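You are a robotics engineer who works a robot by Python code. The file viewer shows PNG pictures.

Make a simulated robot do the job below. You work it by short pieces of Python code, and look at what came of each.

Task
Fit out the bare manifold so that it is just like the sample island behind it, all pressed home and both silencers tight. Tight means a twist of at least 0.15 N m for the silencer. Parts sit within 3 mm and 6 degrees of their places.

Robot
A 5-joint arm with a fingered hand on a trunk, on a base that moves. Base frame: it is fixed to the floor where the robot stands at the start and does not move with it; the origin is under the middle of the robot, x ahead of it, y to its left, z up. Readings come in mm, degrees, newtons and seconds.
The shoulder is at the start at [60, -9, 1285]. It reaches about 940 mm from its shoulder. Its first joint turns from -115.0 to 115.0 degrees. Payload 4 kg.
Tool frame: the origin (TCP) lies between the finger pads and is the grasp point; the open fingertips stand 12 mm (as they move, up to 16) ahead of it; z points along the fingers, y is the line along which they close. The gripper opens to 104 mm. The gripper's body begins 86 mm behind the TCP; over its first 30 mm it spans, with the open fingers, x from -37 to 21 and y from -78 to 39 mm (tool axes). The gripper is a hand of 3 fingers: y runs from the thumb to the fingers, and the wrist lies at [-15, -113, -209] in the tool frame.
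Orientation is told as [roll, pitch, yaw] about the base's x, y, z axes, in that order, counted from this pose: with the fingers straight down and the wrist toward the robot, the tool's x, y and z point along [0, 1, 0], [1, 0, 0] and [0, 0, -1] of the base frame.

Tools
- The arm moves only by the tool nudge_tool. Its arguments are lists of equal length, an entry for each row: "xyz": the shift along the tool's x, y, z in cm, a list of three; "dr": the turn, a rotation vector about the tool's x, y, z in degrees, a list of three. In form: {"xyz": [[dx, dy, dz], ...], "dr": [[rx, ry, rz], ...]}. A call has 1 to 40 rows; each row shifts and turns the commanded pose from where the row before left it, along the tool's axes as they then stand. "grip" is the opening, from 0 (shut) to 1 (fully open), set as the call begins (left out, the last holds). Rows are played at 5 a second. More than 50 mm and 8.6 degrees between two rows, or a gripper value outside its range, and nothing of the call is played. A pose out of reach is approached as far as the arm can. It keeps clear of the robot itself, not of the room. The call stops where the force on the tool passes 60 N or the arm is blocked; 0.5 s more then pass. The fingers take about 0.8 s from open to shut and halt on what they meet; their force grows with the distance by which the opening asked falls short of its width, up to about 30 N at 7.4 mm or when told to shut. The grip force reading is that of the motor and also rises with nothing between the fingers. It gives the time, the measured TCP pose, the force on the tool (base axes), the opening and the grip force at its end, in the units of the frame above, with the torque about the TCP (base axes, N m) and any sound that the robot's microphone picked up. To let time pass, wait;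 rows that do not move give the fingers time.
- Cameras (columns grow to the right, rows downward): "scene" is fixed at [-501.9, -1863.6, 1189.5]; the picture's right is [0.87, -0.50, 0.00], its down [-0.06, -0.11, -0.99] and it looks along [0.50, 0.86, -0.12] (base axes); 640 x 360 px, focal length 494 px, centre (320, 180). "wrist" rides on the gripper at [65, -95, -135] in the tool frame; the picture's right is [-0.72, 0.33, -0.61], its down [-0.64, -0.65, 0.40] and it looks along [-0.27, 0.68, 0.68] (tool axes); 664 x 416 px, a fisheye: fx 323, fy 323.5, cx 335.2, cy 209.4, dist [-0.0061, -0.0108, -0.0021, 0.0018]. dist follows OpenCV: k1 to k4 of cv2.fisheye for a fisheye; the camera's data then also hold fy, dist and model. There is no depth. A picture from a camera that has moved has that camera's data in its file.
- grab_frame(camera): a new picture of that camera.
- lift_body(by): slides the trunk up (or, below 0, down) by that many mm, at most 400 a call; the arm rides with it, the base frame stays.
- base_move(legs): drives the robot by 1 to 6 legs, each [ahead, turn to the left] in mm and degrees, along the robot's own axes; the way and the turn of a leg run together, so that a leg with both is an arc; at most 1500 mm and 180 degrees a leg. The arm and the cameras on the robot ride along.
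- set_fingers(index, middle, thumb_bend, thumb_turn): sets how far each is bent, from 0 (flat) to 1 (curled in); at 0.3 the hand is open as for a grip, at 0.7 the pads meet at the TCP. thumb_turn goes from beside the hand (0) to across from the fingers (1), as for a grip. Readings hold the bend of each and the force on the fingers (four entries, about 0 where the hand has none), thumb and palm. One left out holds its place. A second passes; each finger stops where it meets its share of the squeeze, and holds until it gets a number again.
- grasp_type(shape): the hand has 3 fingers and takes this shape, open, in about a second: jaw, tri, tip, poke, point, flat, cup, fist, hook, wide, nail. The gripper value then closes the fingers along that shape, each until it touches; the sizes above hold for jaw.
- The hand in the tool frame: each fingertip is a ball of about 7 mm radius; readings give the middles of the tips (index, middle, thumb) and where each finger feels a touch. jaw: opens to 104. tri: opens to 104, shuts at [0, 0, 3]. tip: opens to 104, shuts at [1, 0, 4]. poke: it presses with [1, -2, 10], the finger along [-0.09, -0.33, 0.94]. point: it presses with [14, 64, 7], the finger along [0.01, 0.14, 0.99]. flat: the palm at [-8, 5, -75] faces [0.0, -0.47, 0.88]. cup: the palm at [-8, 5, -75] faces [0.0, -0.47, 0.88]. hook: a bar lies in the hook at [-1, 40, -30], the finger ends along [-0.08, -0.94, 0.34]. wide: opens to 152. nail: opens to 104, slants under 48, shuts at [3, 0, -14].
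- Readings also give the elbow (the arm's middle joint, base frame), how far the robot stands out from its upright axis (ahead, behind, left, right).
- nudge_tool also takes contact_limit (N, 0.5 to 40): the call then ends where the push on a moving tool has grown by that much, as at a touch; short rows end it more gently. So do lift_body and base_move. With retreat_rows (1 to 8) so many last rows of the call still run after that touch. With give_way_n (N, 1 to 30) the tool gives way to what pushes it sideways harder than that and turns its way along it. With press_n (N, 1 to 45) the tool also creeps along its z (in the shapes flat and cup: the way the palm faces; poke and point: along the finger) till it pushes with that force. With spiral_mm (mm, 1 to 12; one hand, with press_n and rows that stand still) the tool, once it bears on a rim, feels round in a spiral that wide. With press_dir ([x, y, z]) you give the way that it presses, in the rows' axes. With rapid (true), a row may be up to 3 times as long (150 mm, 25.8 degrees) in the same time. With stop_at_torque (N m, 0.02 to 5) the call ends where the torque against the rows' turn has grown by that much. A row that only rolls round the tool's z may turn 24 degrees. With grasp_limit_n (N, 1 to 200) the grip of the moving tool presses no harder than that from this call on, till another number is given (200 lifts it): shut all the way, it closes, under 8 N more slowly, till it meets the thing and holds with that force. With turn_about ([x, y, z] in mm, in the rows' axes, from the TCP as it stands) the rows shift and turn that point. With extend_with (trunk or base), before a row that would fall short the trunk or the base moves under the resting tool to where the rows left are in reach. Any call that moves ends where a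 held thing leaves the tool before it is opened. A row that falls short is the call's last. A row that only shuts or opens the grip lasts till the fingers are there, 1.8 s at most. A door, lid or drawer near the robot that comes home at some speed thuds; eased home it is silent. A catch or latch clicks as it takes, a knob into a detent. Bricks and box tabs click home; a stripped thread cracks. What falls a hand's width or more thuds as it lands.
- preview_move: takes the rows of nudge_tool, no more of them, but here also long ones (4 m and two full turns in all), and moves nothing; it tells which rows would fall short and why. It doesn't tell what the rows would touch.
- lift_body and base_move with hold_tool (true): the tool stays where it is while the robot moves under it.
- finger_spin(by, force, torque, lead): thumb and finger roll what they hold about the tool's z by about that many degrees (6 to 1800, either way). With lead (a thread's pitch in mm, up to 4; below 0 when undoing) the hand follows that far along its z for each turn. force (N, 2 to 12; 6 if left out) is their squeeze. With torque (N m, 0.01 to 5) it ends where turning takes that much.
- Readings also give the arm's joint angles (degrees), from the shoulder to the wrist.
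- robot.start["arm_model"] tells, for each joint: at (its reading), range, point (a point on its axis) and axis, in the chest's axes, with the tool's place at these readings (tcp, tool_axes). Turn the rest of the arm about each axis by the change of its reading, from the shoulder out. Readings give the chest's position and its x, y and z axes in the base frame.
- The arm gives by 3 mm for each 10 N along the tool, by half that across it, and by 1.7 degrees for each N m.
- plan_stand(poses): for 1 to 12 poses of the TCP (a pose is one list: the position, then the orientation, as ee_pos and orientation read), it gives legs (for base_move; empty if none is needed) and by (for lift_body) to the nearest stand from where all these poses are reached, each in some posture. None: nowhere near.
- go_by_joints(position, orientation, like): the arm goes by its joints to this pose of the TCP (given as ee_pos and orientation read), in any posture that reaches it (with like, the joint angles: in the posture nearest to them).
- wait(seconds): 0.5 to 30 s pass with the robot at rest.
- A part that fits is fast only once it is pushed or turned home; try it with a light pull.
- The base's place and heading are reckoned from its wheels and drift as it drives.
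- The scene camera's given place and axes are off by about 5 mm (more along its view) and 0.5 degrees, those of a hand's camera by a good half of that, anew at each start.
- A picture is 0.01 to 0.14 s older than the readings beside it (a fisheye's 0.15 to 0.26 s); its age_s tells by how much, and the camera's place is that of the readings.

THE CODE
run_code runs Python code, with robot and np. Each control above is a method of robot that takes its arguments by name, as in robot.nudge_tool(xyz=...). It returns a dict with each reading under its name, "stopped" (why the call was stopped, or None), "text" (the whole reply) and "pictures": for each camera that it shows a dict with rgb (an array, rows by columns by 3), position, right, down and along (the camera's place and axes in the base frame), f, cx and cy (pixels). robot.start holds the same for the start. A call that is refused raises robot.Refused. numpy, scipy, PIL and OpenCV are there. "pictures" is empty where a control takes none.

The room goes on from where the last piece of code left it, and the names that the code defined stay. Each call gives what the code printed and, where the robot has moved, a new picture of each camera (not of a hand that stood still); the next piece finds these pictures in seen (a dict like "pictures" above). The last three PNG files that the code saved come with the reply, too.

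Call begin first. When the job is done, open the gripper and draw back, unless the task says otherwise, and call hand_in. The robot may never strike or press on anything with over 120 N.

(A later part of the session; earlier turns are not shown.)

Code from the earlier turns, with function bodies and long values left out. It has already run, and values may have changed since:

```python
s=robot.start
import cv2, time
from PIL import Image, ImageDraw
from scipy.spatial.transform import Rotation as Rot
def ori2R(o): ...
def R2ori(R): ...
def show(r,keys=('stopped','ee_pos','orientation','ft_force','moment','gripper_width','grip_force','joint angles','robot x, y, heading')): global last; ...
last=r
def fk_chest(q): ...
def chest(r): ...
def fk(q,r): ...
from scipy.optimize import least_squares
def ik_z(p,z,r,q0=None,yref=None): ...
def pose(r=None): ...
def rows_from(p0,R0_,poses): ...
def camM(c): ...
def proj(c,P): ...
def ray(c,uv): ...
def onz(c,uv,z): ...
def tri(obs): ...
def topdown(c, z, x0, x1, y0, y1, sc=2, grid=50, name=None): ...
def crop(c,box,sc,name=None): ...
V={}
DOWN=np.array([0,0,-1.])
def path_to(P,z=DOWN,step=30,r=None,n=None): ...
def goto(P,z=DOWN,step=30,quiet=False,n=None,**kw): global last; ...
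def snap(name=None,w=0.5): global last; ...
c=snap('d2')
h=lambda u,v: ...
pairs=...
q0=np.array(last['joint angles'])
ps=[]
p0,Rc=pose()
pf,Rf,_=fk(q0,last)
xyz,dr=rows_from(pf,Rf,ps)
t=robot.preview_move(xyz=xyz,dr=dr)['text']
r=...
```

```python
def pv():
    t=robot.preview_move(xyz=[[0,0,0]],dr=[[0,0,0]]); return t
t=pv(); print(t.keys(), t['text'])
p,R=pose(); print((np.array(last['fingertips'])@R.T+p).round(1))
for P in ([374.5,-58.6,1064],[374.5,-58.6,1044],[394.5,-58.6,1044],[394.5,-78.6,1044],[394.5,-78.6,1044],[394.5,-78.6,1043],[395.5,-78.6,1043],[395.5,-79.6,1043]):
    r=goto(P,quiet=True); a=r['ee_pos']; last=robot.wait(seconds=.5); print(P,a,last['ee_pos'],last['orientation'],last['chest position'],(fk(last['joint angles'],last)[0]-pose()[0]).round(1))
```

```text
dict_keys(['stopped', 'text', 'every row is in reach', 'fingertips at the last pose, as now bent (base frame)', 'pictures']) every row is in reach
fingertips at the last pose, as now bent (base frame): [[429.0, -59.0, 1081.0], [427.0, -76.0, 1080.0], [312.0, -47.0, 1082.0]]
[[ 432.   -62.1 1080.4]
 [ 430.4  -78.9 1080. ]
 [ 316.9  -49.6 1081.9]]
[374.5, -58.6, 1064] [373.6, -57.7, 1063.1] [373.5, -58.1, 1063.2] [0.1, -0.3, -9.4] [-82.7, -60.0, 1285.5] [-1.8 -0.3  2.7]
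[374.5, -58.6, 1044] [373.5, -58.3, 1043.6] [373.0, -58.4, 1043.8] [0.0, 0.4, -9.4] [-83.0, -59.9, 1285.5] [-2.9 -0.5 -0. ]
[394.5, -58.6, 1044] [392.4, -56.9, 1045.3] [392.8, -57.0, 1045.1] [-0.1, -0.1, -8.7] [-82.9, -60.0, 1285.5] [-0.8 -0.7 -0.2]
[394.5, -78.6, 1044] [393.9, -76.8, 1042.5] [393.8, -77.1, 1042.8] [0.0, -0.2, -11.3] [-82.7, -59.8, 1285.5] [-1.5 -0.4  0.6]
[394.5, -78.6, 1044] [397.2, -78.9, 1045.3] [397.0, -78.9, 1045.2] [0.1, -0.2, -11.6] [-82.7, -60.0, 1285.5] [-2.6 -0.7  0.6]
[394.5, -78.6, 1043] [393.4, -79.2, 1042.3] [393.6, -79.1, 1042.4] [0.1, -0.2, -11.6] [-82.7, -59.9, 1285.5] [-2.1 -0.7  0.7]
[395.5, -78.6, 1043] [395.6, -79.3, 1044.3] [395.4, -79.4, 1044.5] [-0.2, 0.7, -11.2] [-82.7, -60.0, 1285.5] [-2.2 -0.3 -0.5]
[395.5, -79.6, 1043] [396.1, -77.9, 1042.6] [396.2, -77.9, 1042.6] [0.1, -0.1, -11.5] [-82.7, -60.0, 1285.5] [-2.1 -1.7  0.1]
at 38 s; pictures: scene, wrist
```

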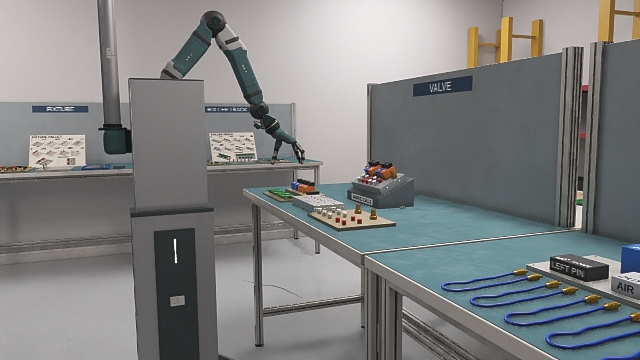

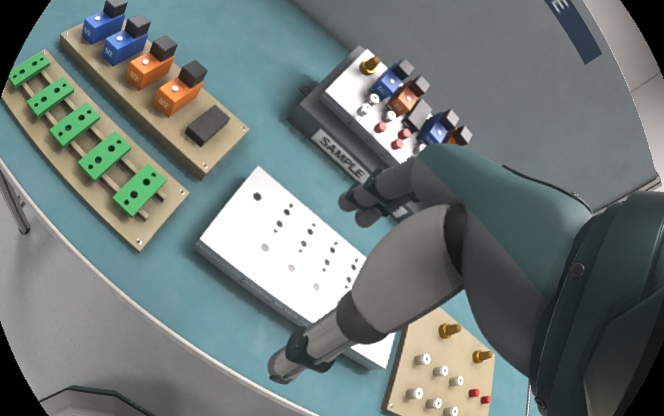

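```python
TH=np.radians(-9.45); U=np.array([np.cos(TH),np.sin(TH),0]); Vv=np.array([-np.sin(TH),np.cos(TH),0]); O=np.array([486,-156,885.])
def W(u,v,w): return O+u*U+v*Vv+np.array([0,0,w])
def toT(P): d=np.asarray(P)-O; return np.stack([d@U,d@Vv,d[...,2]],-1)
print(toT(pose()[0]))
views={'m1':(-100,-60,120),'m2':(-20,-110,110),'m3':(30,-130,130),'m4':(-60,-20,80),'m5':(-110,-110,70),'m6':(20,-60,90)}
for k,t in views.items():
    goto(W(*t),quiet=True); snap(k)
def sheet(ks,name,cols=3,sc=1):
    ims=[V[k]['rgb'] if isinstance(k,str) else np.array(k) for k in ks]
    while len(ims)%cols: ims.append(np.zeros_like(ims[0]))
    a=np.vstack([np.hstack(ims[i:i+cols]) for i in range(0,len(ims),cols)])
    im=Image.fromarray(a)
    if sc!=1: im=im.resize((int(im.width*sc),int(im.height*sc)),Image.BICUBIC)
    im.save(name)
sheet(list(views),'a.png',2)
```

```text
[-101.40434001   62.29614616  157.6       ]
Traceback (most recent call last):
  File "code13", line 8, in <module>
    goto(W(*t),quiet=True); snap(k)
    ~~~~^^^^^^^^^^^^^^^^^^
  File "code8", line 18, in goto
    xyz,dr=path_to(P,z,step,n=n)
           ~~~~~~~^^^^^^^^^^^^^^
  File "code8", line 13, in path_to
    if e>1: raise Exception(f'unreachable {PP} {q} {e}')
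            ^^^^^^^^^^^^^^^^^^^^^^^^^^^^^^^^^^^^^^^^^^^^
Exception: unreachable [ 359.43222859 -246.44666517  955.        ] [112.          44.48690884   0.         122.27383077   0.
 -23.77093201  -0.15759798] 2.6222569364693364
at 45 s; pictures: scene, wrist
```

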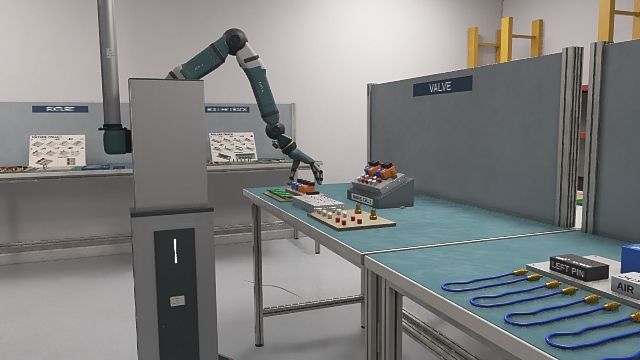

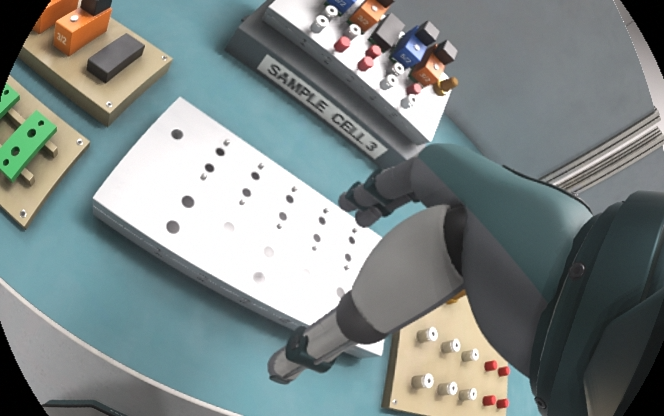

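```python
views2={'m5':(-110,-70,60),'m6':(0,-70,60),'m7':(-20,20,60),'m8':(40,0,100)}
for k,t in views2.items():
    goto(W(*t),quiet=True); snap(k)
def sheet(ks,name,cols=3,sc=1):
    ims=[V[k]['rgb'] if isinstance(k,str) else np.array(k) for k in ks]
    while len(ims)%cols: ims.append(np.zeros_like(ims[0]))
    a=np.vstack([np.hstack(ims[i:i+cols]) for i in range(0,len(ims),cols)])
    im=Image.fromarray(a)
    if sc!=1: im=im.resize((int(im.width*sc),int(im.height*sc)),Image.BICUBIC)
    im.save(name)
sheet(['m1','m2','m3','m5','m6','m7'],'a.png',2)
def td(c,w,u0,u1,v0,v1,sc=4,grid=10,name=None,T=None,lab=2):
    H=int((u1-u0)*sc); Wd=int((v1-v0)*sc)
    X=u1-(np.arange(H)+.5)/sc; Y=v1-(np.arange(Wd)+.5)/sc
    P=O+X[:,None,None]*U+Y[None,:,None]*Vv+np.array([0,0,w])
    uv=proj(c,P).astype(np.float32)
    im=Image.fromarray(cv2.remap(c['rgb'],uv[...,0],uv[...,1],cv2.INTER_CUBIC))
    if grid:
        d=ImageDraw.Draw(im,'RGBA')
        for x in np.arange(np.ceil(u0/grid)*grid,u1,grid):
            d.line([(0,(u1-x)*sc),(Wd,(u1-x)*sc)],fill=(255,0,255,45))
            if round(x/grid)%lab==0: d.text((2,(u1-x)*sc),str(int(x)),fill=(255,0,0,255))
        for y in np.arange(np.ceil(v0/grid)*grid,v1,grid):
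            d.line([((v1-y)*sc,0),((v1-y)*sc,H)],fill=(255,0,255,45))
            if round(y/grid)%lab==0: d.text(((v1-y)*sc+2,2),str(int(y)),fill=(255,0,0,255))
    if name: im.save(name)
    return im
td(V['m5'],0,-80,80,-150,150,5,name='b.png')
td(V['m6'],0,-80,80,-150,150,5,name='c.png')
```

```text
at 53 s; pictures: scene, wrist, a.png, b.png, c.png
```

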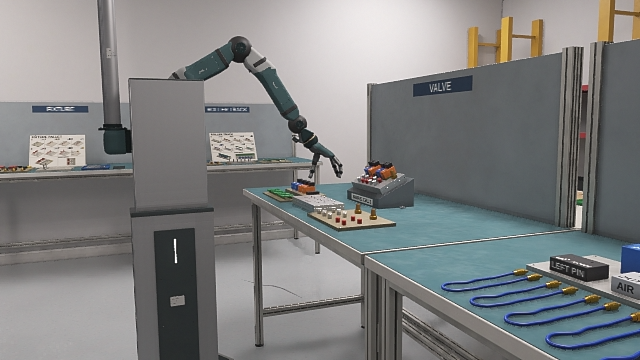

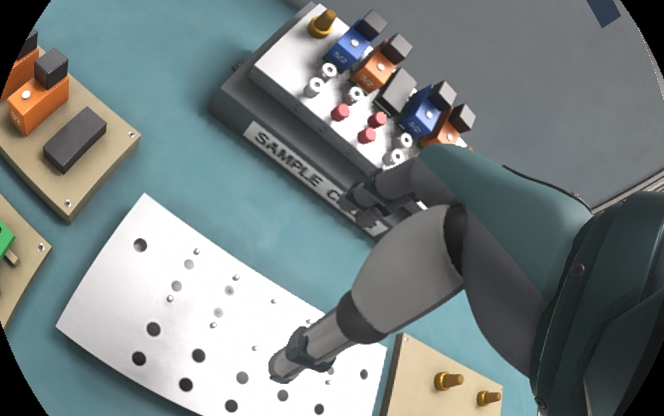

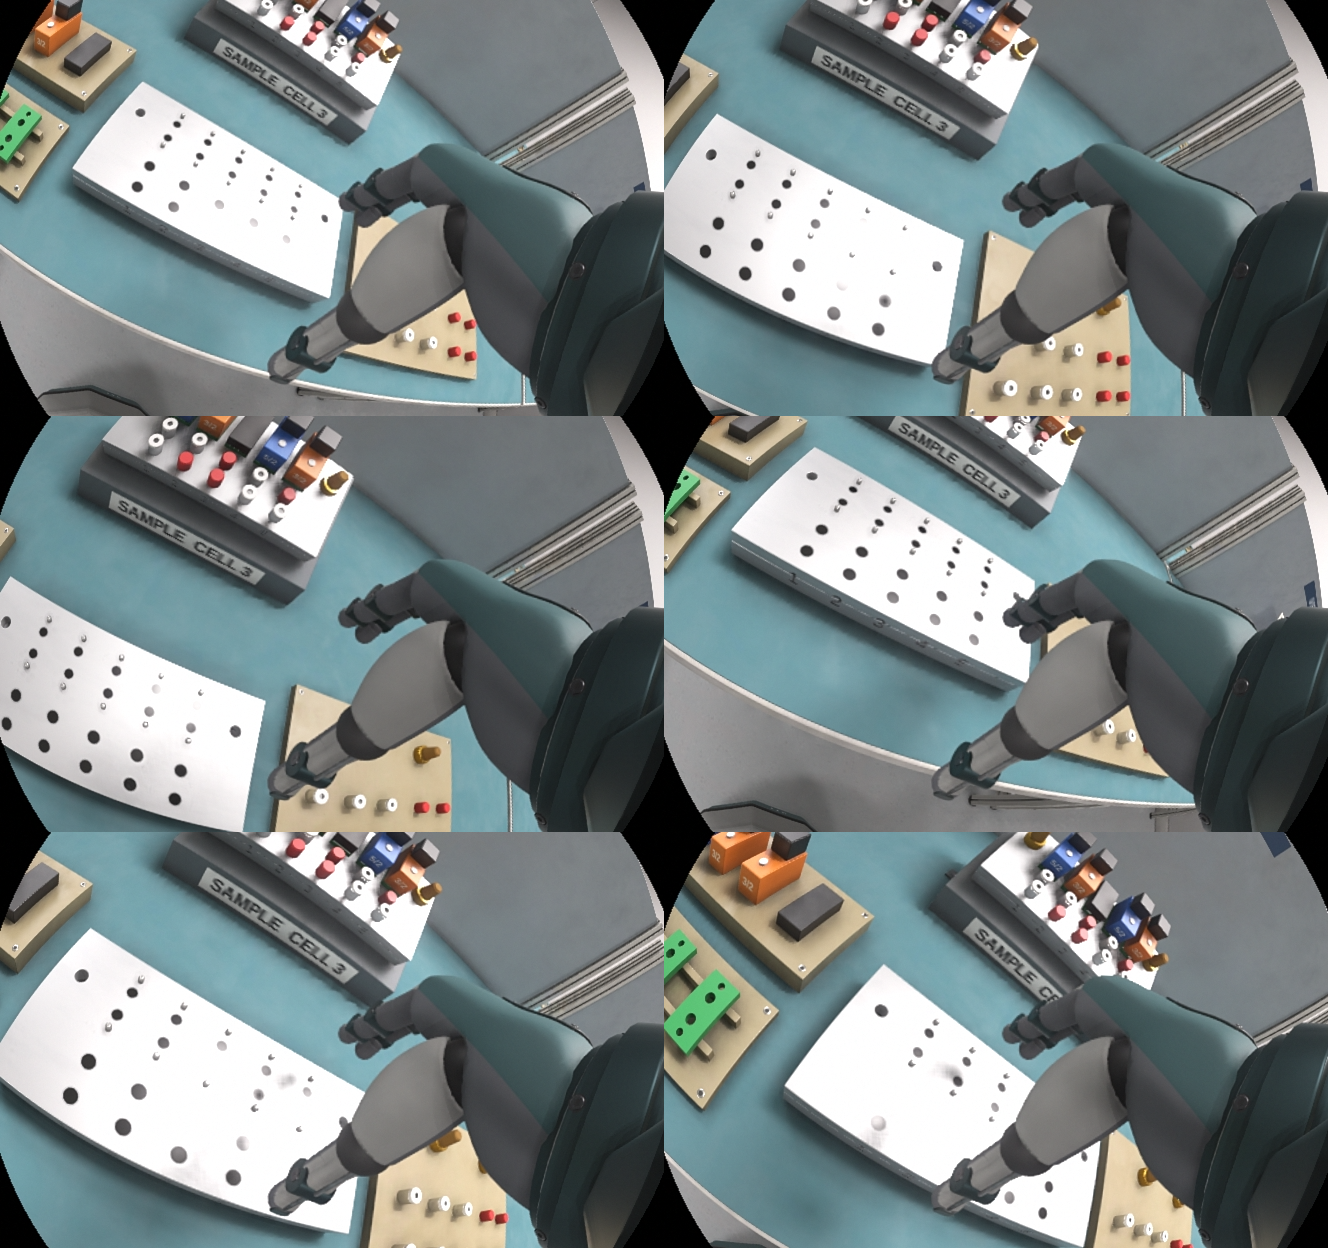

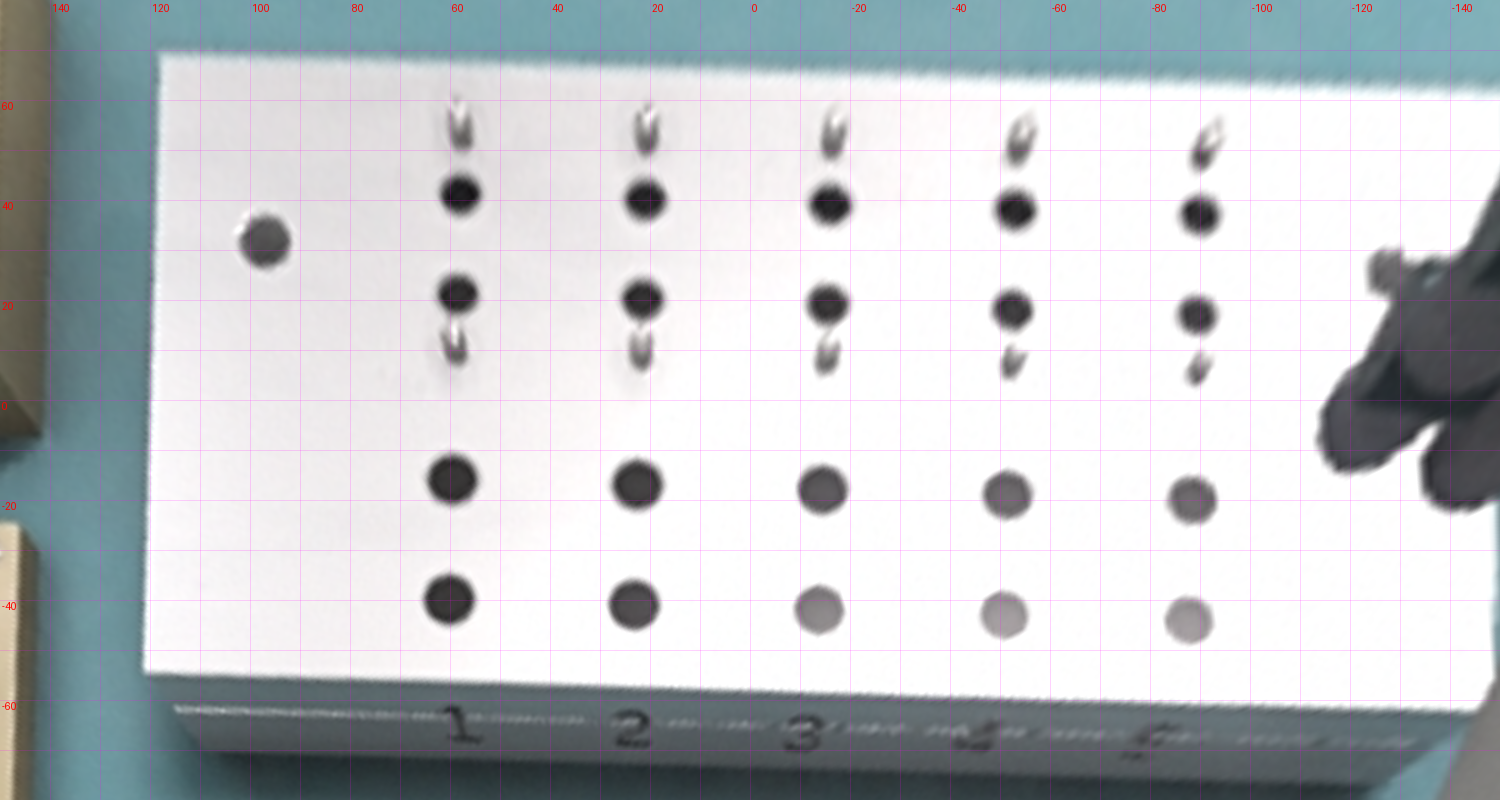

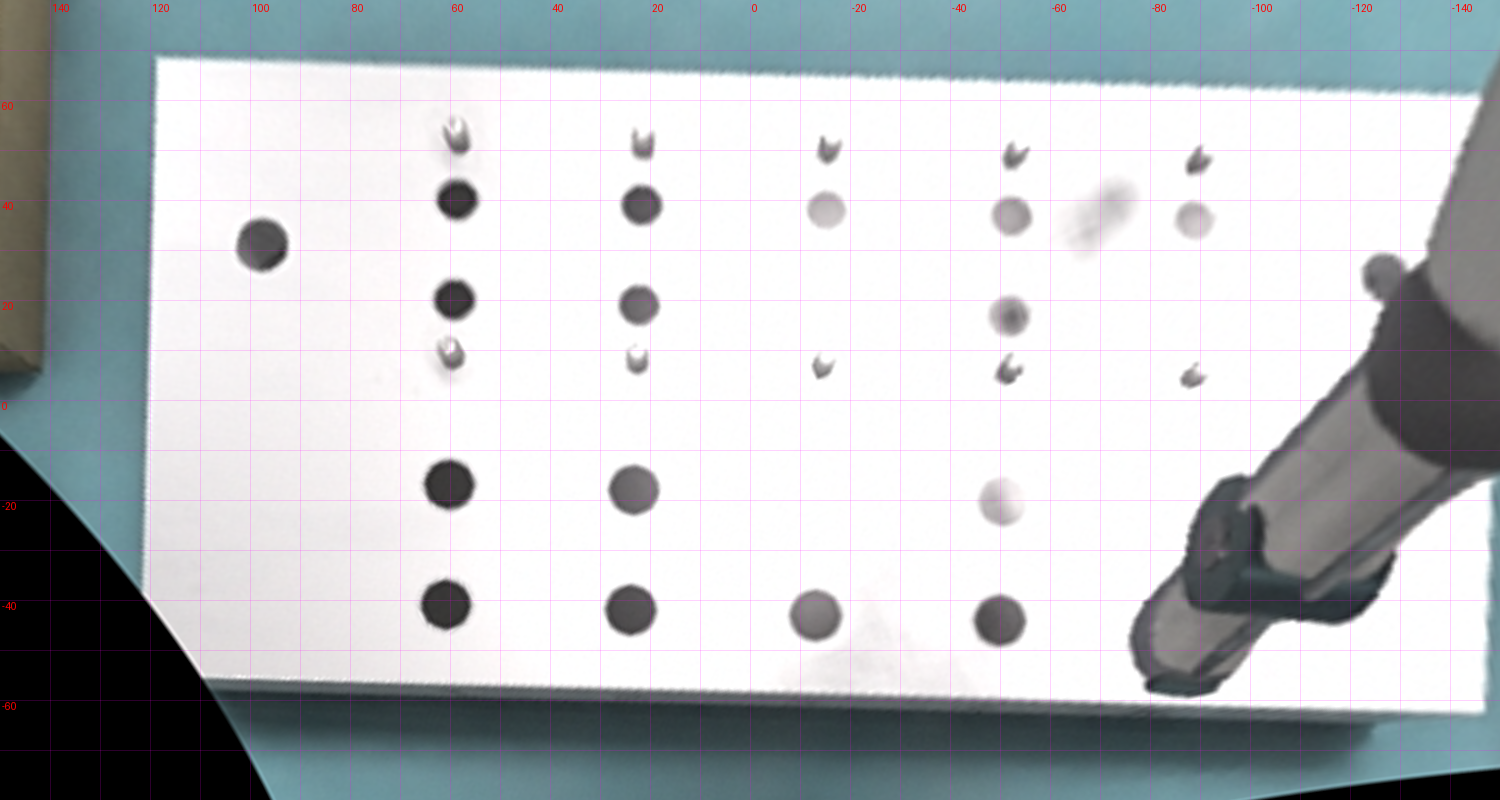

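```python
# frames: T = manifold frame (x back, y left, z up; origin top of station 3). B: 4x4 base->T
def H4(R,p): M=np.eye(4); M[:3,:3]=R; M[:3,3]=p; return M
def inv(M): return np.linalg.inv(M)
def v2H(x): return H4(Rot.from_rotvec(np.radians(x[3:6])).as_matrix(),x[:3])
def H2v(M): return np.r_[M[:3,3],Rot.from_matrix(M[:3,:3]).as_rotvec(degrees=True)]
def camH(c):
    R=camM(c).T; u_,_,vt=np.linalg.svd(R); return H4(u_@vt,c['position'])
def toolH(r): p,R=pose(r); return H4(R,p)
def withH(c,M):
    d=dict(c); d['position']=M[:3,3].copy(); d['right'],d['down'],d['along']=M[:3,0].copy(),M[:3,1].copy(),M[:3,2].copy(); return d
for k in ['m1','m2','m3','m4','m5','m6','m7','m8']:
    print(k,H2v(inv(toolH(V[k]['r']))@camH(V[k])).round(2))
SV={i+1:74-37*i for i in range(5)}
MH={}
for i,v in SV.items():
    MH[f'f{i}']=(-71.2,v,0,5); MH[f'r{i}']=(-47.2,v,0,5); MH[f'a{i}']=(-10,v,0,4); MH[f'b{i}']=(10,v,0,4)
MH['sL']=(0,112,0,5); MH['sR']=(0,-112,0,5)
B=inv(H4(Rot.from_euler('z',-9.45-1.6,degrees=True).as_matrix(),W(29,-15.5,0)))
def patch(c,P,half,sc=5):
    n=int(2*half*sc); g=(np.arange(n)+.5)/sc-half
    Q=np.stack(np.broadcast_arrays(P[0]-g[:,None],P[1]-g[None,:],P[2]),-1)
    uv=proj(c,Q).astype(np.float32)
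    ok=(uv[...,0].min()>1)&(uv[...,0].max()<662)&(uv[...,1].min()>1)&(uv[...,1].max()<414)
    return cv2.remap(c['rgb'],uv[...,0],uv[...,1],cv2.INTER_CUBIC),Q,ok
def blob(c,P,rad,search=4,mincon=25,chan=None):
    im,Q,ok=patch(c,P,rad+search+2)
    if not ok: return None
    g=im.astype(np.float32).mean(2) if chan is None else im[...,chan].astype(np.float32)
    n=int((rad+1.6)*5); yy,xx=np.mgrid[-n:n+1,-n:n+1]; rr=np.hypot(xx,yy)/5
    t=np.clip((rr-rad)/1.0+.5,0,1).astype(np.float32); m=(rr<=rad+1.6).astype(np.float32)
    t=(t-(t*m).sum()/m.sum())*m; t/=np.sqrt((t*t).sum())
    num=cv2.matchTemplate(g,t.astype(np.float32),cv2.TM_CCORR); s1=cv2.matchTemplate(g,m,cv2.TM_CCORR); s2=cv2.matchTemplate(g*g,m,cv2.TM_CCORR)
    sd=np.sqrt(np.maximum(s2-s1*s1/m.sum(),1)); res=num/sd
    i,j=np.unravel_index(res.argmax(),res.shape)
    if res[i,j]<0.88 or sd[i,j]/np.sqrt(m.sum())*2<mincon or i in(0,res.shape[0]-1) or j in(0,res.shape[1]-1): return None
    di=.5*(res[i-1,j]-res[i+1,j])/(res[i-1,j]-2*res[i,j]+res[i+1,j]); dj=.5*(res[i,j-1]-res[i,j+1])/(res[i,j-1]-2*res[i,j]+res[i,j+1])
    q=Q[i+n,j+n]-np.array([di,dj,0])/5
    return proj(c,q),q,res[i,j]
OBS={}
ks=['m1','m2','m3','m4','m5','m6','m7','m8']
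for k in ks:
    c=withH(V[k],B@camH(V[k])); o={}
    for n_,m in MH.items():
        b=blob(c,m[:3],m[3])
        if b: o[n_]=b[0]
    OBS[k]=o
    P=np.array([MH[n_][:3] for n_ in o]); uv=np.array(list(o.values()))
    Tt=B@toolH(V[k]['r']); Xc=inv(toolH(V[k]['r']))@camH(V[k])
    f=lambda x:(proj(withH(c,Tt@v2H(x)@Xc),P)-uv).ravel()
    so=least_squares(f,np.zeros(6)); print(k,len(o),so.x.round(2),np.sqrt((so.fun**2).mean()).round(3))
```

```text
m1 [  64.3   -94.43 -133.81  -38.84   47.93  134.45]
m2 [  64.58  -93.89 -133.28  -38.64   47.85  134.5 ]
m3 [  64.69  -94.03 -135.29  -38.8    47.83  134.27]
m4 [  65.65  -95.93 -135.24  -38.9    48.    134.56]
m5 [  66.33  -94.13 -134.92  -39.     48.02  134.31]
m6 [  66.28  -96.03 -133.83  -38.94   48.06  134.31]
m7 [  63.72  -94.88 -133.4   -38.87   48.1   134.3 ]
m8 [  64.83  -94.05 -133.31  -38.87   47.91  134.4 ]
m1 17 [ 1.21  0.13 -0.07 -0.52  0.01  0.04] 0.174
m2 17 [ 0.54  1.29 -0.29 -0.09 -0.02 -0.01] 0.174
m3 19 [-0.28  1.47  1.15  0.04  0.21  0.05] 0.176
m4 14 [-0.39 -0.05  1.68 -0.49 -0.14  0.08] 0.192
m5 21 [ 0.38 -0.37  0.62 -0.23  0.03  0.08] 0.147
m6 15 [ 0.05  0.81 -0.38 -0.14 -0.21  0.06] 0.206
m7 11 [ 0.56  0.6   0.81 -0.23 -0.07  0.05] 0.293
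m8 12 [-0.   -0.68 -0.62 -0.5  -0.09 -0.02] 0.233
at 53 s; pictures: none, as the robot has not moved
```

```python
def mkMH(m):
    pitch,fu,ru,hu,sv,su=m; d={}
    for i in range(1,6):
        v=(3-i)*pitch
        d[f'f{i}']=(fu,v,0,5); d[f'r{i}']=(ru,v,0,5); d[f'a{i}']=(-hu,v,0,4); d[f'b{i}']=(hu,v,0,4)
    d['sL']=(su,sv,0,5); d['sR']=(su,-sv,0,5); return d
Xn=H4(camH({'right':[-0.72,0.33,-0.61],'down':[-0.64,-0.65,0.40],'along':[-0.27,0.68,0.68],'position':[0,0,0]})[:3,:3],[65,-95,-135])
Xn=v2H(np.r_[65,-94.7,-134.2,np.mean([H2v(inv(toolH(V[k]['r']))@camH(V[k]))[3:] for k in ks],0)])
def fB(x):
    d=mkMH(np.r_[37,x[:5]]); out=[]
    for i,k in enumerate(ks):
        M=B@camH(V[k])@v2H(x[5+6*i:11+6*i]); o=OBS[k]
        out.append((proj(withH(V[k],M),np.array([d[n][:3] for n in o]))-np.array(list(o.values()))).ravel())
    return np.concatenate(out)
so=least_squares(fB,np.r_[-71.2,-47.2,10,112,0,np.zeros(6*len(ks))]); print(so.x[:5].round(2),np.sqrt((so.fun**2).mean()))
CP={k:B@camH(V[k])@v2H(so.x[5+6*i:11+6*i]) for i,k in enumerate(ks)}
def fkH(r): p,R,_=fk(r['joint angles'],r); u_,_,vt=np.linalg.svd(R); return H4(u_@vt,p)
for nm,g in (('cam',lambda k:camH(V[k])@inv(Xn)),('ee',lambda k:toolH(V[k]['r'])),('fk',lambda k:fkH(V[k]['r']))):
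    def f(x):
        return np.concatenate([H2v(inv(v2H(x[:6])@B@g(k))@CP[k]@inv(Xn@v2H(x[6:])))*np.array([1,1,1,4,4,4]) for k in ks]+[x[6:9]/3*0.7,x[9:]/0.3*0.7])
    s2=least_squares(f,np.zeros(12)); print(nm,s2.x.round(2)); print((s2.fun[:-6].reshape(-1,6)/np.array([1,1,1,4,4,4])).round(2))
```

```text
[-71.17 -47.12  10.06 112.76  -0.26] 0.09955605705297008
cam [-0.02 -1.78  0.01 -0.06 -0.13  0.04 -1.45 -1.41 -0.68  0.02  0.08  0.03]
[[ 0.79  0.08 -1.33  0.03  0.04 -0.02]
 [ 0.29  0.75 -0.48  0.13 -0.04  0.  ]
 [-0.28  0.21  0.7  -0.07  0.05  0.12]
 [-0.89 -0.13  0.92  0.06  0.04 -0.06]
 [-0.04 -0.81  0.42  0.08  0.12 -0.  ]
 [-0.33  0.56 -0.11  0.16 -0.05 -0.01]
 [ 0.56  0.04  0.65 -0.18 -0.04  0.02]
 [ 0.01 -0.7  -0.78 -0.23 -0.14 -0.01]]
ee [ 1.05 -3.1  -0.34 -0.02  0.    0.01 -2.84 -0.91 -2.18  0.13  0.16  0.05]
[[-0.04  0.08 -0.76  0.05  0.07  0.02]
 [ 0.03  1.06  0.71  0.27  0.1  -0.  ]
 [-0.65  0.57 -0.53  0.02  0.   -0.02]
 [-0.36 -1.46 -0.08  0.02  0.09  0.11]
 [ 0.89 -0.07 -0.42 -0.01  0.03 -0.01]
 [ 0.84 -0.49 -0.1   0.06 -0.1  -0.04]
 [-0.47  0.34  1.22 -0.3  -0.07 -0.04]
 [-0.06 -0.12 -0.04 -0.2  -0.18  0.  ]]
fk [ 2.91 -2.83 -0.04 -0.06 -0.24  0.02 -2.04  0.06 -2.06 -0.06 -0.01 -0.07]
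[[ 0.39 -0.64 -0.13  0.11  0.11  0.01]
 [ 0.36  1.15 -0.25  0.14 -0.   -0.07]
 [-0.44  0.13  0.16 -0.02 -0.02  0.06]
 [-0.26 -0.57 -0.    0.08  0.06 -0.04]
 [ 0.33 -0.38 -0.03  0.05  0.08  0.04]
 [ 0.23  0.43 -0.17  0.12 -0.02 -0.03]
 [-0.46  0.17  0.26 -0.24 -0.08  0.01]
 [-0.05 -0.4   0.15 -0.24 -0.17  0.01]]
at 53 s; pictures: none, as the robot has not moved
```

```python
MH=mkMH([37,-71.15,-47.15,10,112.7,-0.1])
X=Xn@v2H(np.array([-2.0,-0.8,-1.5,0.03,0.08,0.0]))   # camera in tool
Bp=None
def toolE(c_or_r):
    r=c_or_r.get('r',c_or_r); a=toolH(r); b=fkH(r)
    return a,b
LM=dict(MH)
def locate(c,guess=None,marks=None,search=4,prior=(2.,0.25),verbose=True,upd=True):
    """camera pose in T from landmarks; prior on z and tilt from readings"""
    global B
    marks=marks or LM
    T0=B@toolH(c['r']) if guess is None else guess
    T=T0
    for it in range(2):
        cc=withH(c,T@X); o={}
        for n_,m in marks.items():
            b=blob(cc,m[:3],m[3],search if it==0 else 2.5)
            if b: o[n_]=b[0]
        if len(o)<2: print('few marks',list(o)); return None
        for rep in range(3):
            P=np.array([marks[n_][:3] for n_ in o]); uv=np.array(list(o.values()))
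            def mk(x): M=T0.copy(); M[:3,:3]=Rot.from_rotvec(np.radians(x[3:])).as_matrix()@T0[:3,:3]; M[:3,3]+=x[:3]; return M
            f=lambda x:np.r_[(proj(withH(c,mk(x)@X),P)-uv).ravel()/0.15,x[0]/10,x[1]/10,x[2]/prior[0],x[3]/prior[1],x[4]/prior[1],x[5]/1.5]
            so=least_squares(f,np.zeros(6),loss='soft_l1'); e=np.linalg.norm(so.fun[:-6].reshape(-1,2),axis=1)*.15
            if e.max()>0.8 and len(o)>3: o.pop(list(o)[e.argmax()])
            else: break
        T=mk(so.x)
    c['T']=T; c['cT']=withH(c,T@X); c['obs']=o
    if verbose: print('loc n',len(o),'rms',np.sqrt((e**2).mean()).round(2),'pos',T[:3,3].round(2),'ori',R2ori(T[:3,:3]).round(2),'corr',so.x.round(2))
    return T
goto(W(-60,-40,80),quiet=True)
c=snap(); T=locate(c)
for d in ([0,0,0],[1,0,0],[1,0,0],[-1,0,0],[-1,0,0],[0,.5,0],[0,.5,0],[0,-1,0],[0,0,1],[0,0,-1],[0,0,10],[0,0,-10]):
    robot.nudge_tool(xyz=[(np.array(d)/10).tolist()],dr=[[0,0,0]]); c=snap(); T2=locate(c,verbose=False); print(d,H2v(inv(T)@T2).round(2)); T=T2
```

```text
loc n 13 rms 0.1 pos [-85.98 -28.45  81.78] ori [  0.19  -0.26 -11.4 ] corr [ 1.01 -2.45  0.88 -0.02 -0.06  0.05]
[0, 0, 0] [ 0.12  0.14  0.    0.01 -0.02 -0.01]
[1, 0, 0] [ 0.37 -0.23  0.29  0.01  0.03 -0.02]
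[1, 0, 0] [ 1.27  0.34  0.97  0.1   0.1  -0.09]
[-1, 0, 0] [-0.02  0.08  0.02 -0.03 -0.   -0.  ]
[-1, 0, 0] [-1.07 -0.35  0.42 -0.15 -0.    0.07]
[0, 0.5, 0] [ 0.1   0.17 -0.22  0.1  -0.07  0.01]
[0, 0.5, 0] [-0.18  1.03  0.19 -0.02 -0.03  0.01]
[0, -1, 0] [ 0.05 -0.89 -0.05  0.04  0.03 -0.02]
[0, 0, 1] [-0.   -0.98  1.37 -0.1   0.07 -0.01]
[0, 0, -1] [-0.03  0.31 -1.01  0.1  -0.04 -0.03]
[0, 0, 10] [-0.13 -0.37 10.87 -0.09  0.03  0.02]
[0, 0, -10] [-0.06  0.6  -9.86  0.19 -0.01 -0.04]
at 66 s; pictures: scene, wrist
```

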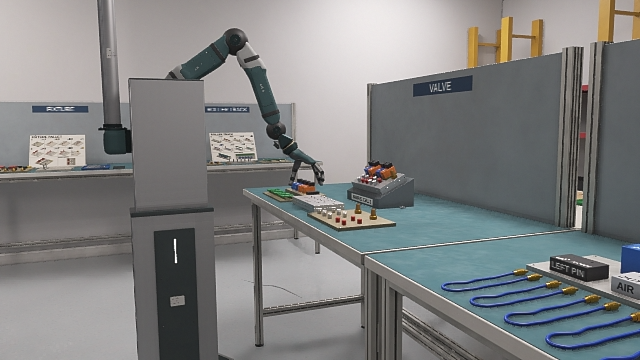

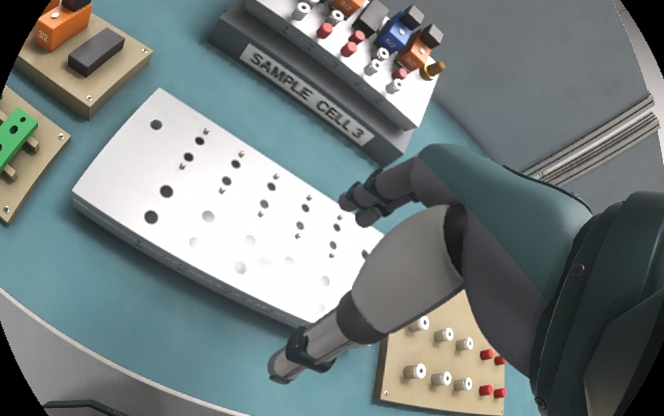

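```python
def tf(M,P): P=np.asarray(P,float); return P@M[:3,:3].T+M[:3,3]
FKoff=[]
def est(r=None):
    """best tool pose in base from readings"""
    r=r or last; a=toolH(r); b=fkH(r)
    FKoff.append(a[:3,:3].T@(a[:3,3]-b[:3,3])); off=np.mean(FKoff[-12:],0)
    M=a.copy(); M[:3,3]=0.4*a[:3,3]+0.6*(b[:3,3]+a[:3,:3]@off)
    return M
for k in ks: est(V[k]['r'])
def setB(c,alpha=1.0):
    global B
    Tb=est(c['r']); T=c['T']
    yaw=R2ori(T[:3,:3])[2]-R2ori(Tb[:3,:3])[2]; y0=np.degrees(np.arctan2(B[1,0],B[0,0])); yaw=y0+alpha*(yaw-y0)
    R=Rot.from_euler('z',yaw,degrees=True).as_matrix(); pT=tf(B,Tb[:3,3]); pT=pT+alpha*(T[:3,3]-pT)
    B=H4(R,pT-R@Tb[:3,3])
setB(c)
zc=DOWN.copy()
def here(): return B@est()
def plan(P,z=None,step=30,n=None,frm=None,via=None):
    Bi=inv(B); p0=est()[:3,3] if frm is None else tf(Bi,frm)
    z=zc if z is None else np.array(z,float)/np.linalg.norm(z)
    q=last['joint angles']; off=fk(q,last)[0]-p0
    if np.linalg.norm(off)>25: off=fk(q,last)[0]-est()[:3,3]
    q,Rs,e=ik_z(p0+off,Bi[:3,:3]@zc,last,q); ps=[]; pa=p0; za=zc
    for Pk in (via or [])+[P]:
        pb=tf(Bi,Pk); zb=z
        ang=np.degrees(np.arccos(np.clip(za@zb,-1,1)))
        m=n or int(max(1,np.ceil(np.linalg.norm(pb-pa)/step),np.ceil(ang/4)))
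        for t in np.linspace(0,1,m+1)[1:]:
            zz=(1-t)*za+t*zb; zz/=np.linalg.norm(zz); PP=(1-t)*pa+t*pb
            q,R,e=ik_z(PP+off,Bi[:3,:3]@zz,last,q)
            if e>1: raise Exception(f'unreachable {tf(B,PP)} {q} {e}')
            ps.append((PP,R))
        pa,za=pb,zb
    return rows_from(p0,Rs,ps),z
def st(r=None,tag=''):
    r=r or last; M=B@est(r)
    ex={k:v for k,v in r.items() if k not in KNOWN}
    print(tag,'pos',M[:3,3].round(1),'ori',R2ori(M[:3,:3]).round(1),'F',(B[:3,:3]@np.array(r.get('mean force',r['ft_force']))).round(1),'w',r['gripper_width'],'gf',r['grip_force'],'stop',r['stopped'],ex or '')
KNOWN=set(s.keys())|{'mean force'}
def mv(P,z=None,step=30,n=None,frm=None,via=None,quiet=True,hold=0,**kw):
    global last,zc
    (xyz,dr),z=plan(P,z,step,n,frm,via)
    xyz+= [[0,0,0]]*hold; dr+=[[0,0,0]]*hold
    last=robot.nudge_tool(xyz=xyz,dr=dr,**kw); zc=z
    if not quiet or last['stopped']: st()
    return last
def rel(d,**kw):
    p=here()[:3,3]; return mv(p+np.array(d,float),frm=p,**kw)
def yaw_at(P,shift=0,z=None):
    Bi=inv(B); r=dict(last); c_,C=chest(last); r['chest position']=c_+C[:,0]*shift
    q,R,e=ik_z(tf(Bi,P),Bi[:3,:3]@(zc if z is None else z),r,[90,50,0,100,0,-10,0]); return R2ori(B[:3,:3]@R)[2]
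def rail(P,yaw=0,tol=2,**kw):
    global last
    sh=0
    for _ in range(4):
        y0=yaw_at(P,sh); y1=yaw_at(P,sh+5); sh+=(yaw-y0)/((y1-y0)/5)
    if abs(sh)>tol:
        last=robot.base_move(legs=[[float(sh),0]],**kw)
        if last['stopped']: st()
    return sh
def look(name=None,**kw):
    c=snap(name); c['T']=B@est(); c['cT']=withH(c,c['T']@X); return c
def tdT(c,w,u0,u1,v0,v1,sc=4,grid=10,name=None,lab=2):
    c=c.get('cT',c)
    H=int((u1-u0)*sc); Wd=int((v1-v0)*sc)
    Xs=u1-(np.arange(H)+.5)/sc; Y=v1-(np.arange(Wd)+.5)/sc
    P=np.stack(np.broadcast_arrays(Xs[:,None],Y[None,:],w),-1)
    uv=proj(c,P).astype(np.float32)
    im=Image.fromarray(cv2.remap(c['rgb'],uv[...,0],uv[...,1],cv2.INTER_CUBIC))
    if grid:
        d=ImageDraw.Draw(im,'RGBA')
        for x in np.arange(np.ceil(u0/grid)*grid,u1,grid):
            d.line([(0,(u1-x)*sc),(Wd,(u1-x)*sc)],fill=(255,0,255,55))
            if round(x/grid)%lab==0: d.text((2,(u1-x)*sc),str(int(x)),fill=(255,0,0,255))
        for y in np.arange(np.ceil(v0/grid)*grid,v1,grid):
            d.line([((v1-y)*sc,0),((v1-y)*sc,H)],fill=(255,0,255,55))
            if round(y/grid)%lab==0: d.text(((v1-y)*sc+2,2),str(int(y)),fill=(255,0,0,255))
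    if name: im.save(name)
    return im
mv([-60,60,110],quiet=False); c=look('g0'); locate(c); setB(c)
print(rail([-60,250,100]))
st()
mv([-80,200,90]); look('g1')
mv([0,200,100]); look('g2')
mv([40,290,100]); look('g3')
mv([-60,300,70]); look('g4')
sheet(['g1','g2','g3','g4'],'a.png',2)
```

```text
pos [-61.2  57.6 109.3] ori [ 0.  -0.1 -1.5] F [-0.1  0.3  0.3] w 103.8 gf 0.1 stop None {"joints allow a turn about the tool's z of": [0.0, 0.0]}
loc n 11 rms 0.18 pos [-60.93  57.51 109.39] ori [ 0.06 -0.28 -1.54] corr [ 1.25 -0.12 -0.49 -0.04 -0.08 -0.05]
177.75379634328516
 pos [-66.6 243.3 109.3] ori [ 0.  -0.2 -1.6] F [ 0.4  0.4 -0.6] w 103.8 gf 0.0 stop None
at 76 s; pictures: scene, wrist, a.png
```

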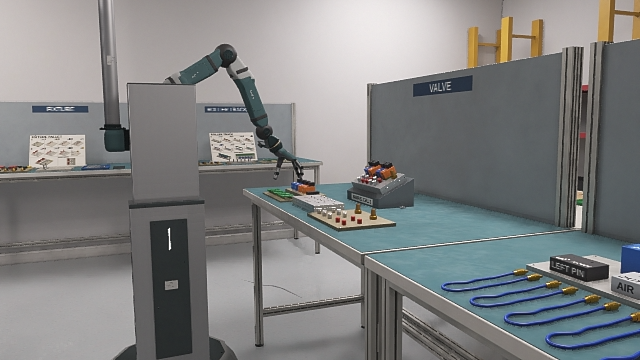

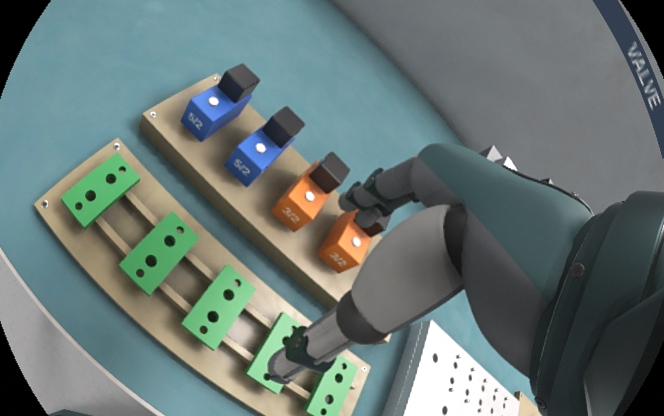

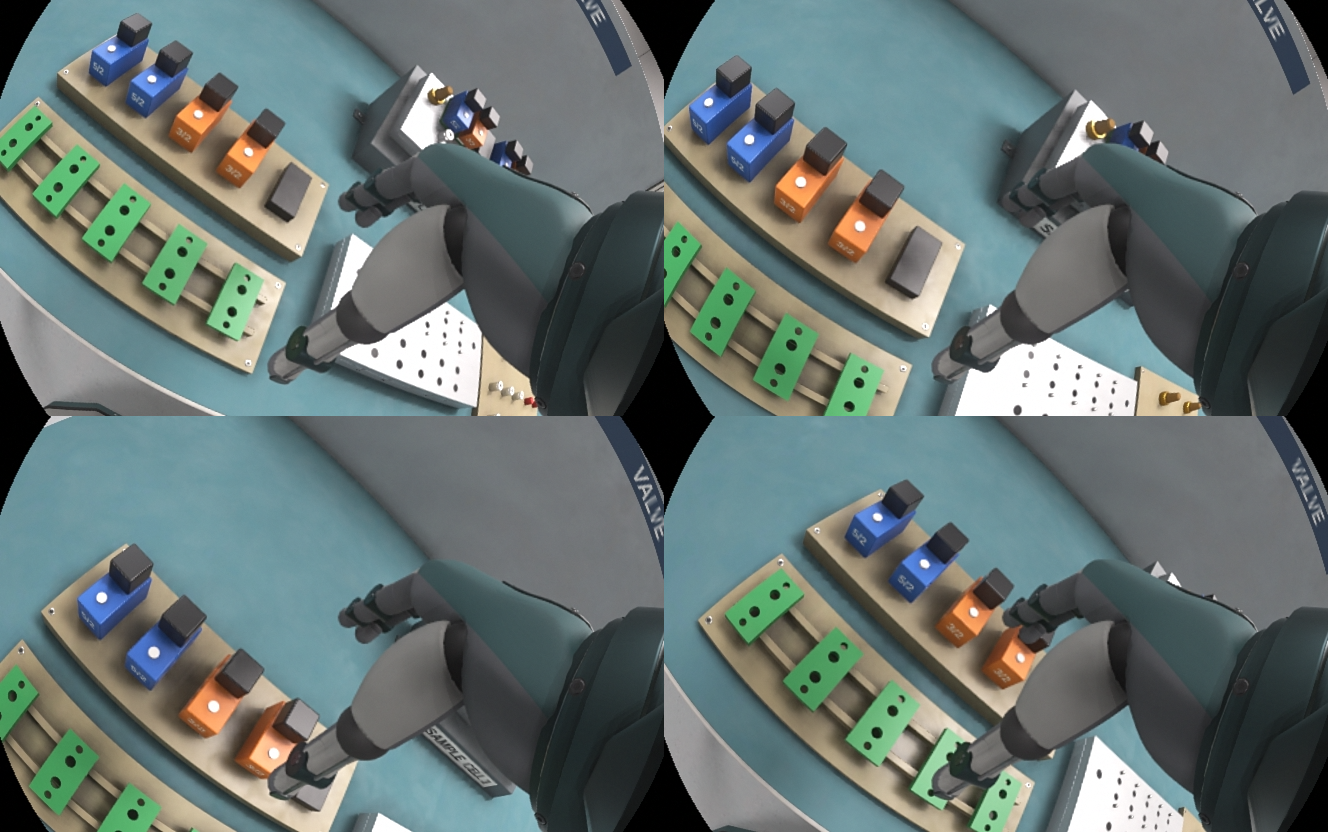

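```python
locate(V['g1'],search=8); locate(V['g2'],search=8)
for k in ['g1','g2','g3','g4']: 
    V[k]['T']=B@est(V[k]['r']); V[k]['cT']=withH(V[k],V[k]['T']@X)
pairs={'gk3a':{'g1':(119,231),'g4':(877-664,732-416)},'gk3b':{'g1':(131,210),'g4':(892-664,711-416)},
'vt3':{'g1':(199,115),'g2':(801-664,182),'g3':(213,706-416),'g4':(974-664,612-416)},
'vt1':{'g1':(112,48),'g2':(708-664,102),'g3':(102,597-416),'g4':(878-664,517-416)},
'vscrew':{'g1':(67,72),'g3':(52,610-416),'g4':(817-664,530-416)},
'gscrew':{'g1':(37,103),'g3':(21,650-416),'g4':(781-664,563-416)},
'gscrew2':{'g1':(277,285),'g2':(903-664,369)},
'vscrew2':{'g1':(322,185),'g2':(959-664,245)},
}
for n_,o in pairs.items(): P,e=tri([(V[k]['cT'],uv) for k,uv in o.items()]); print(n_,P.round(1),e)
crop(V['g1'],(140,90,340,340),5,'a.png')
crop(V['g4'],(30,50,260,350),4,'b.png')
```

```text
loc n 15 rms 0.08 pos [-80.95 199.89  91.68] ori [ 0.02 -0.25 -6.31] corr [ 0.29 -1.24  0.64 -0.09 -0.04  0.04]
loc n 11 rms 0.12 pos [  1.35 197.73  99.68] ori [ 0.01 -0.31 -5.81] corr [ 0.78 -0.47 -0.16 -0.19  0.01 -0.06]
gk3a [-86.8 322.5 -26.8] [2.5, 2.6]
gk3b [-68.1 323.6 -21.3] [2.3, 2.5]
vt3 [ 21.2 325.3  19.9] [1.3, 0.3, 1.5, 0.7]
vt1 [ 20.5 435.   21.8] [0.8, 0.6, 0.2, 0.2]
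vscrew [ -6.1 469.8 -13.3] [1.0, 0.7, 0.7]
gscrew [-47.2 467.9 -22.2] [0.3, 0.4, 0.6]
gscrew2 [-47.9 182.8 -22.8] [0.5, 0.6]
vscrew2 [ 84.6 179.2 -18.8] [0.6, 0.6]
at 76 s; pictures: a.png, b.png
```

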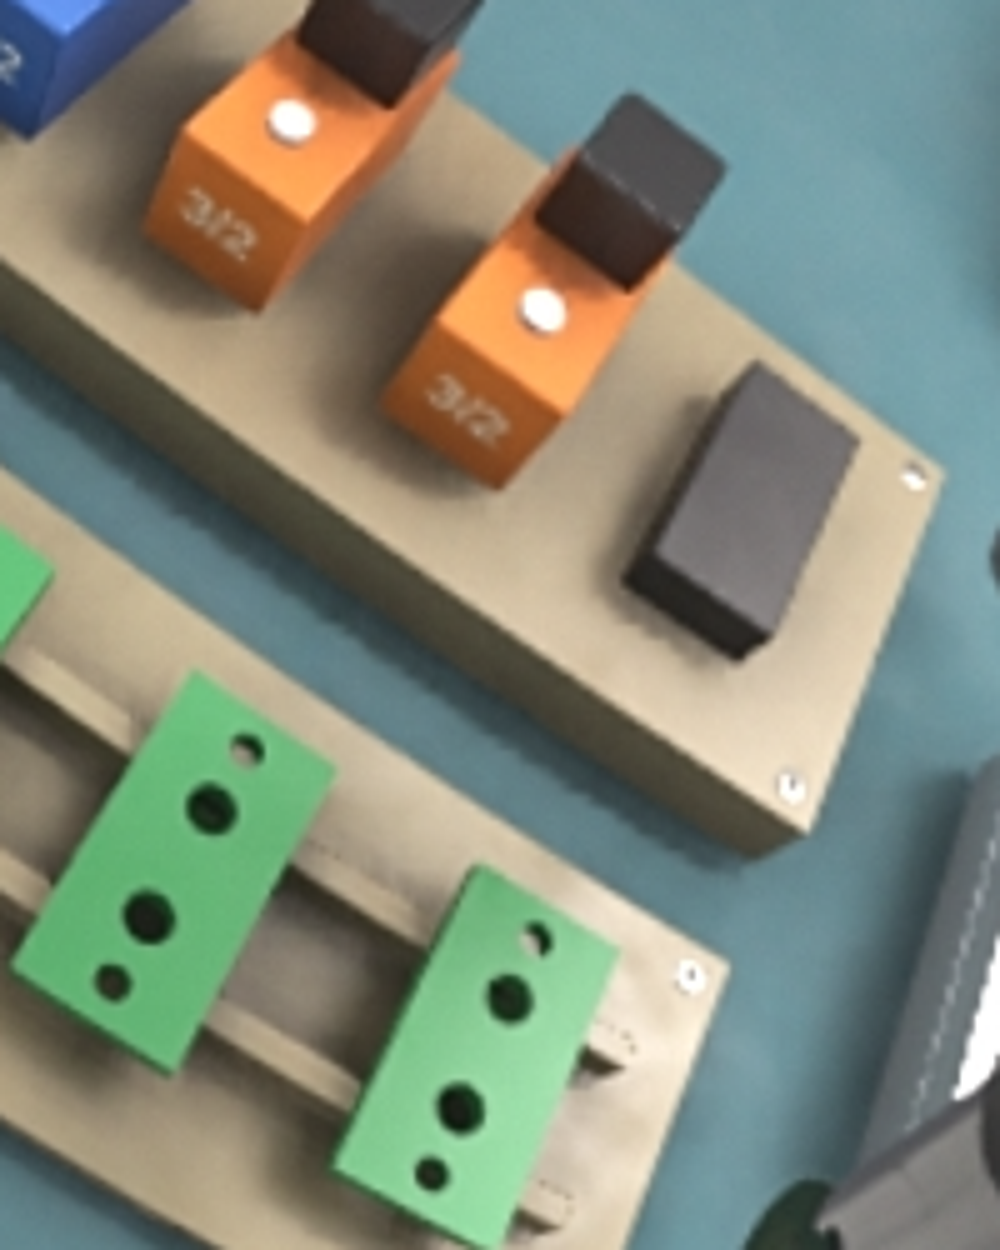

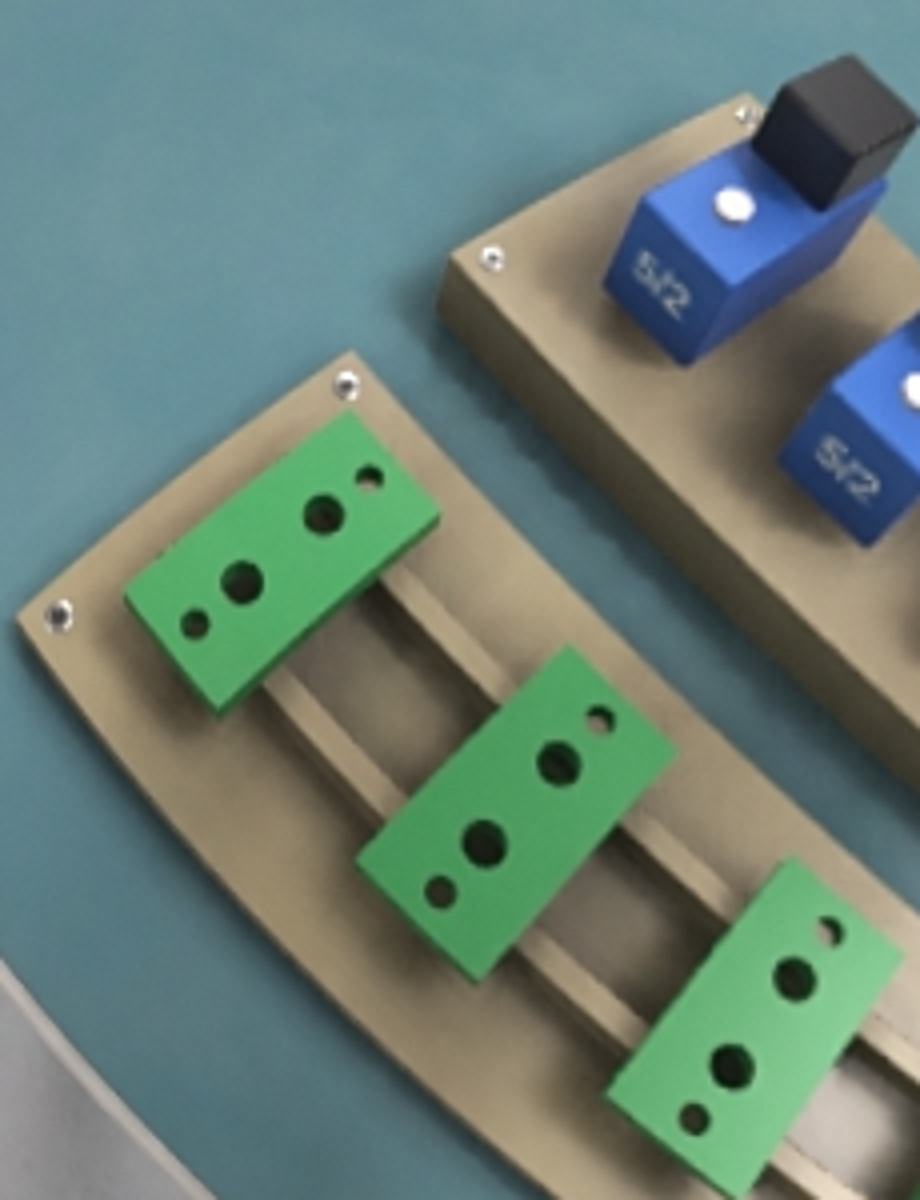

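```python
locate(V['g1'],search=8); locate(V['g2'],search=8); setB(V['g1'],1); setB(V['g2'],.5)
for k in ['g3','g4']: 
    V[k]['T']=B@est(V[k]['r']); V[k]['cT']=withH(V[k],V[k]['T']@X)
ims=[tdT(V[k],-12,-125,-35,170,480,4.5) for k in ['g1','g2','g4']]
sheet(ims,'a.png',1)
```

```text
loc n 15 rms 0.08 pos [-80.95 199.89  91.68] ori [ 0.02 -0.25 -6.31] corr [ 0.29 -1.24  0.64 -0.09 -0.04  0.04]
loc n 11 rms 0.12 pos [  1.35 197.73  99.68] ori [ 0.01 -0.31 -5.81] corr [ 0.78 -0.47 -0.16 -0.19  0.01 -0.06]
at 76 s; pictures: a.png
```

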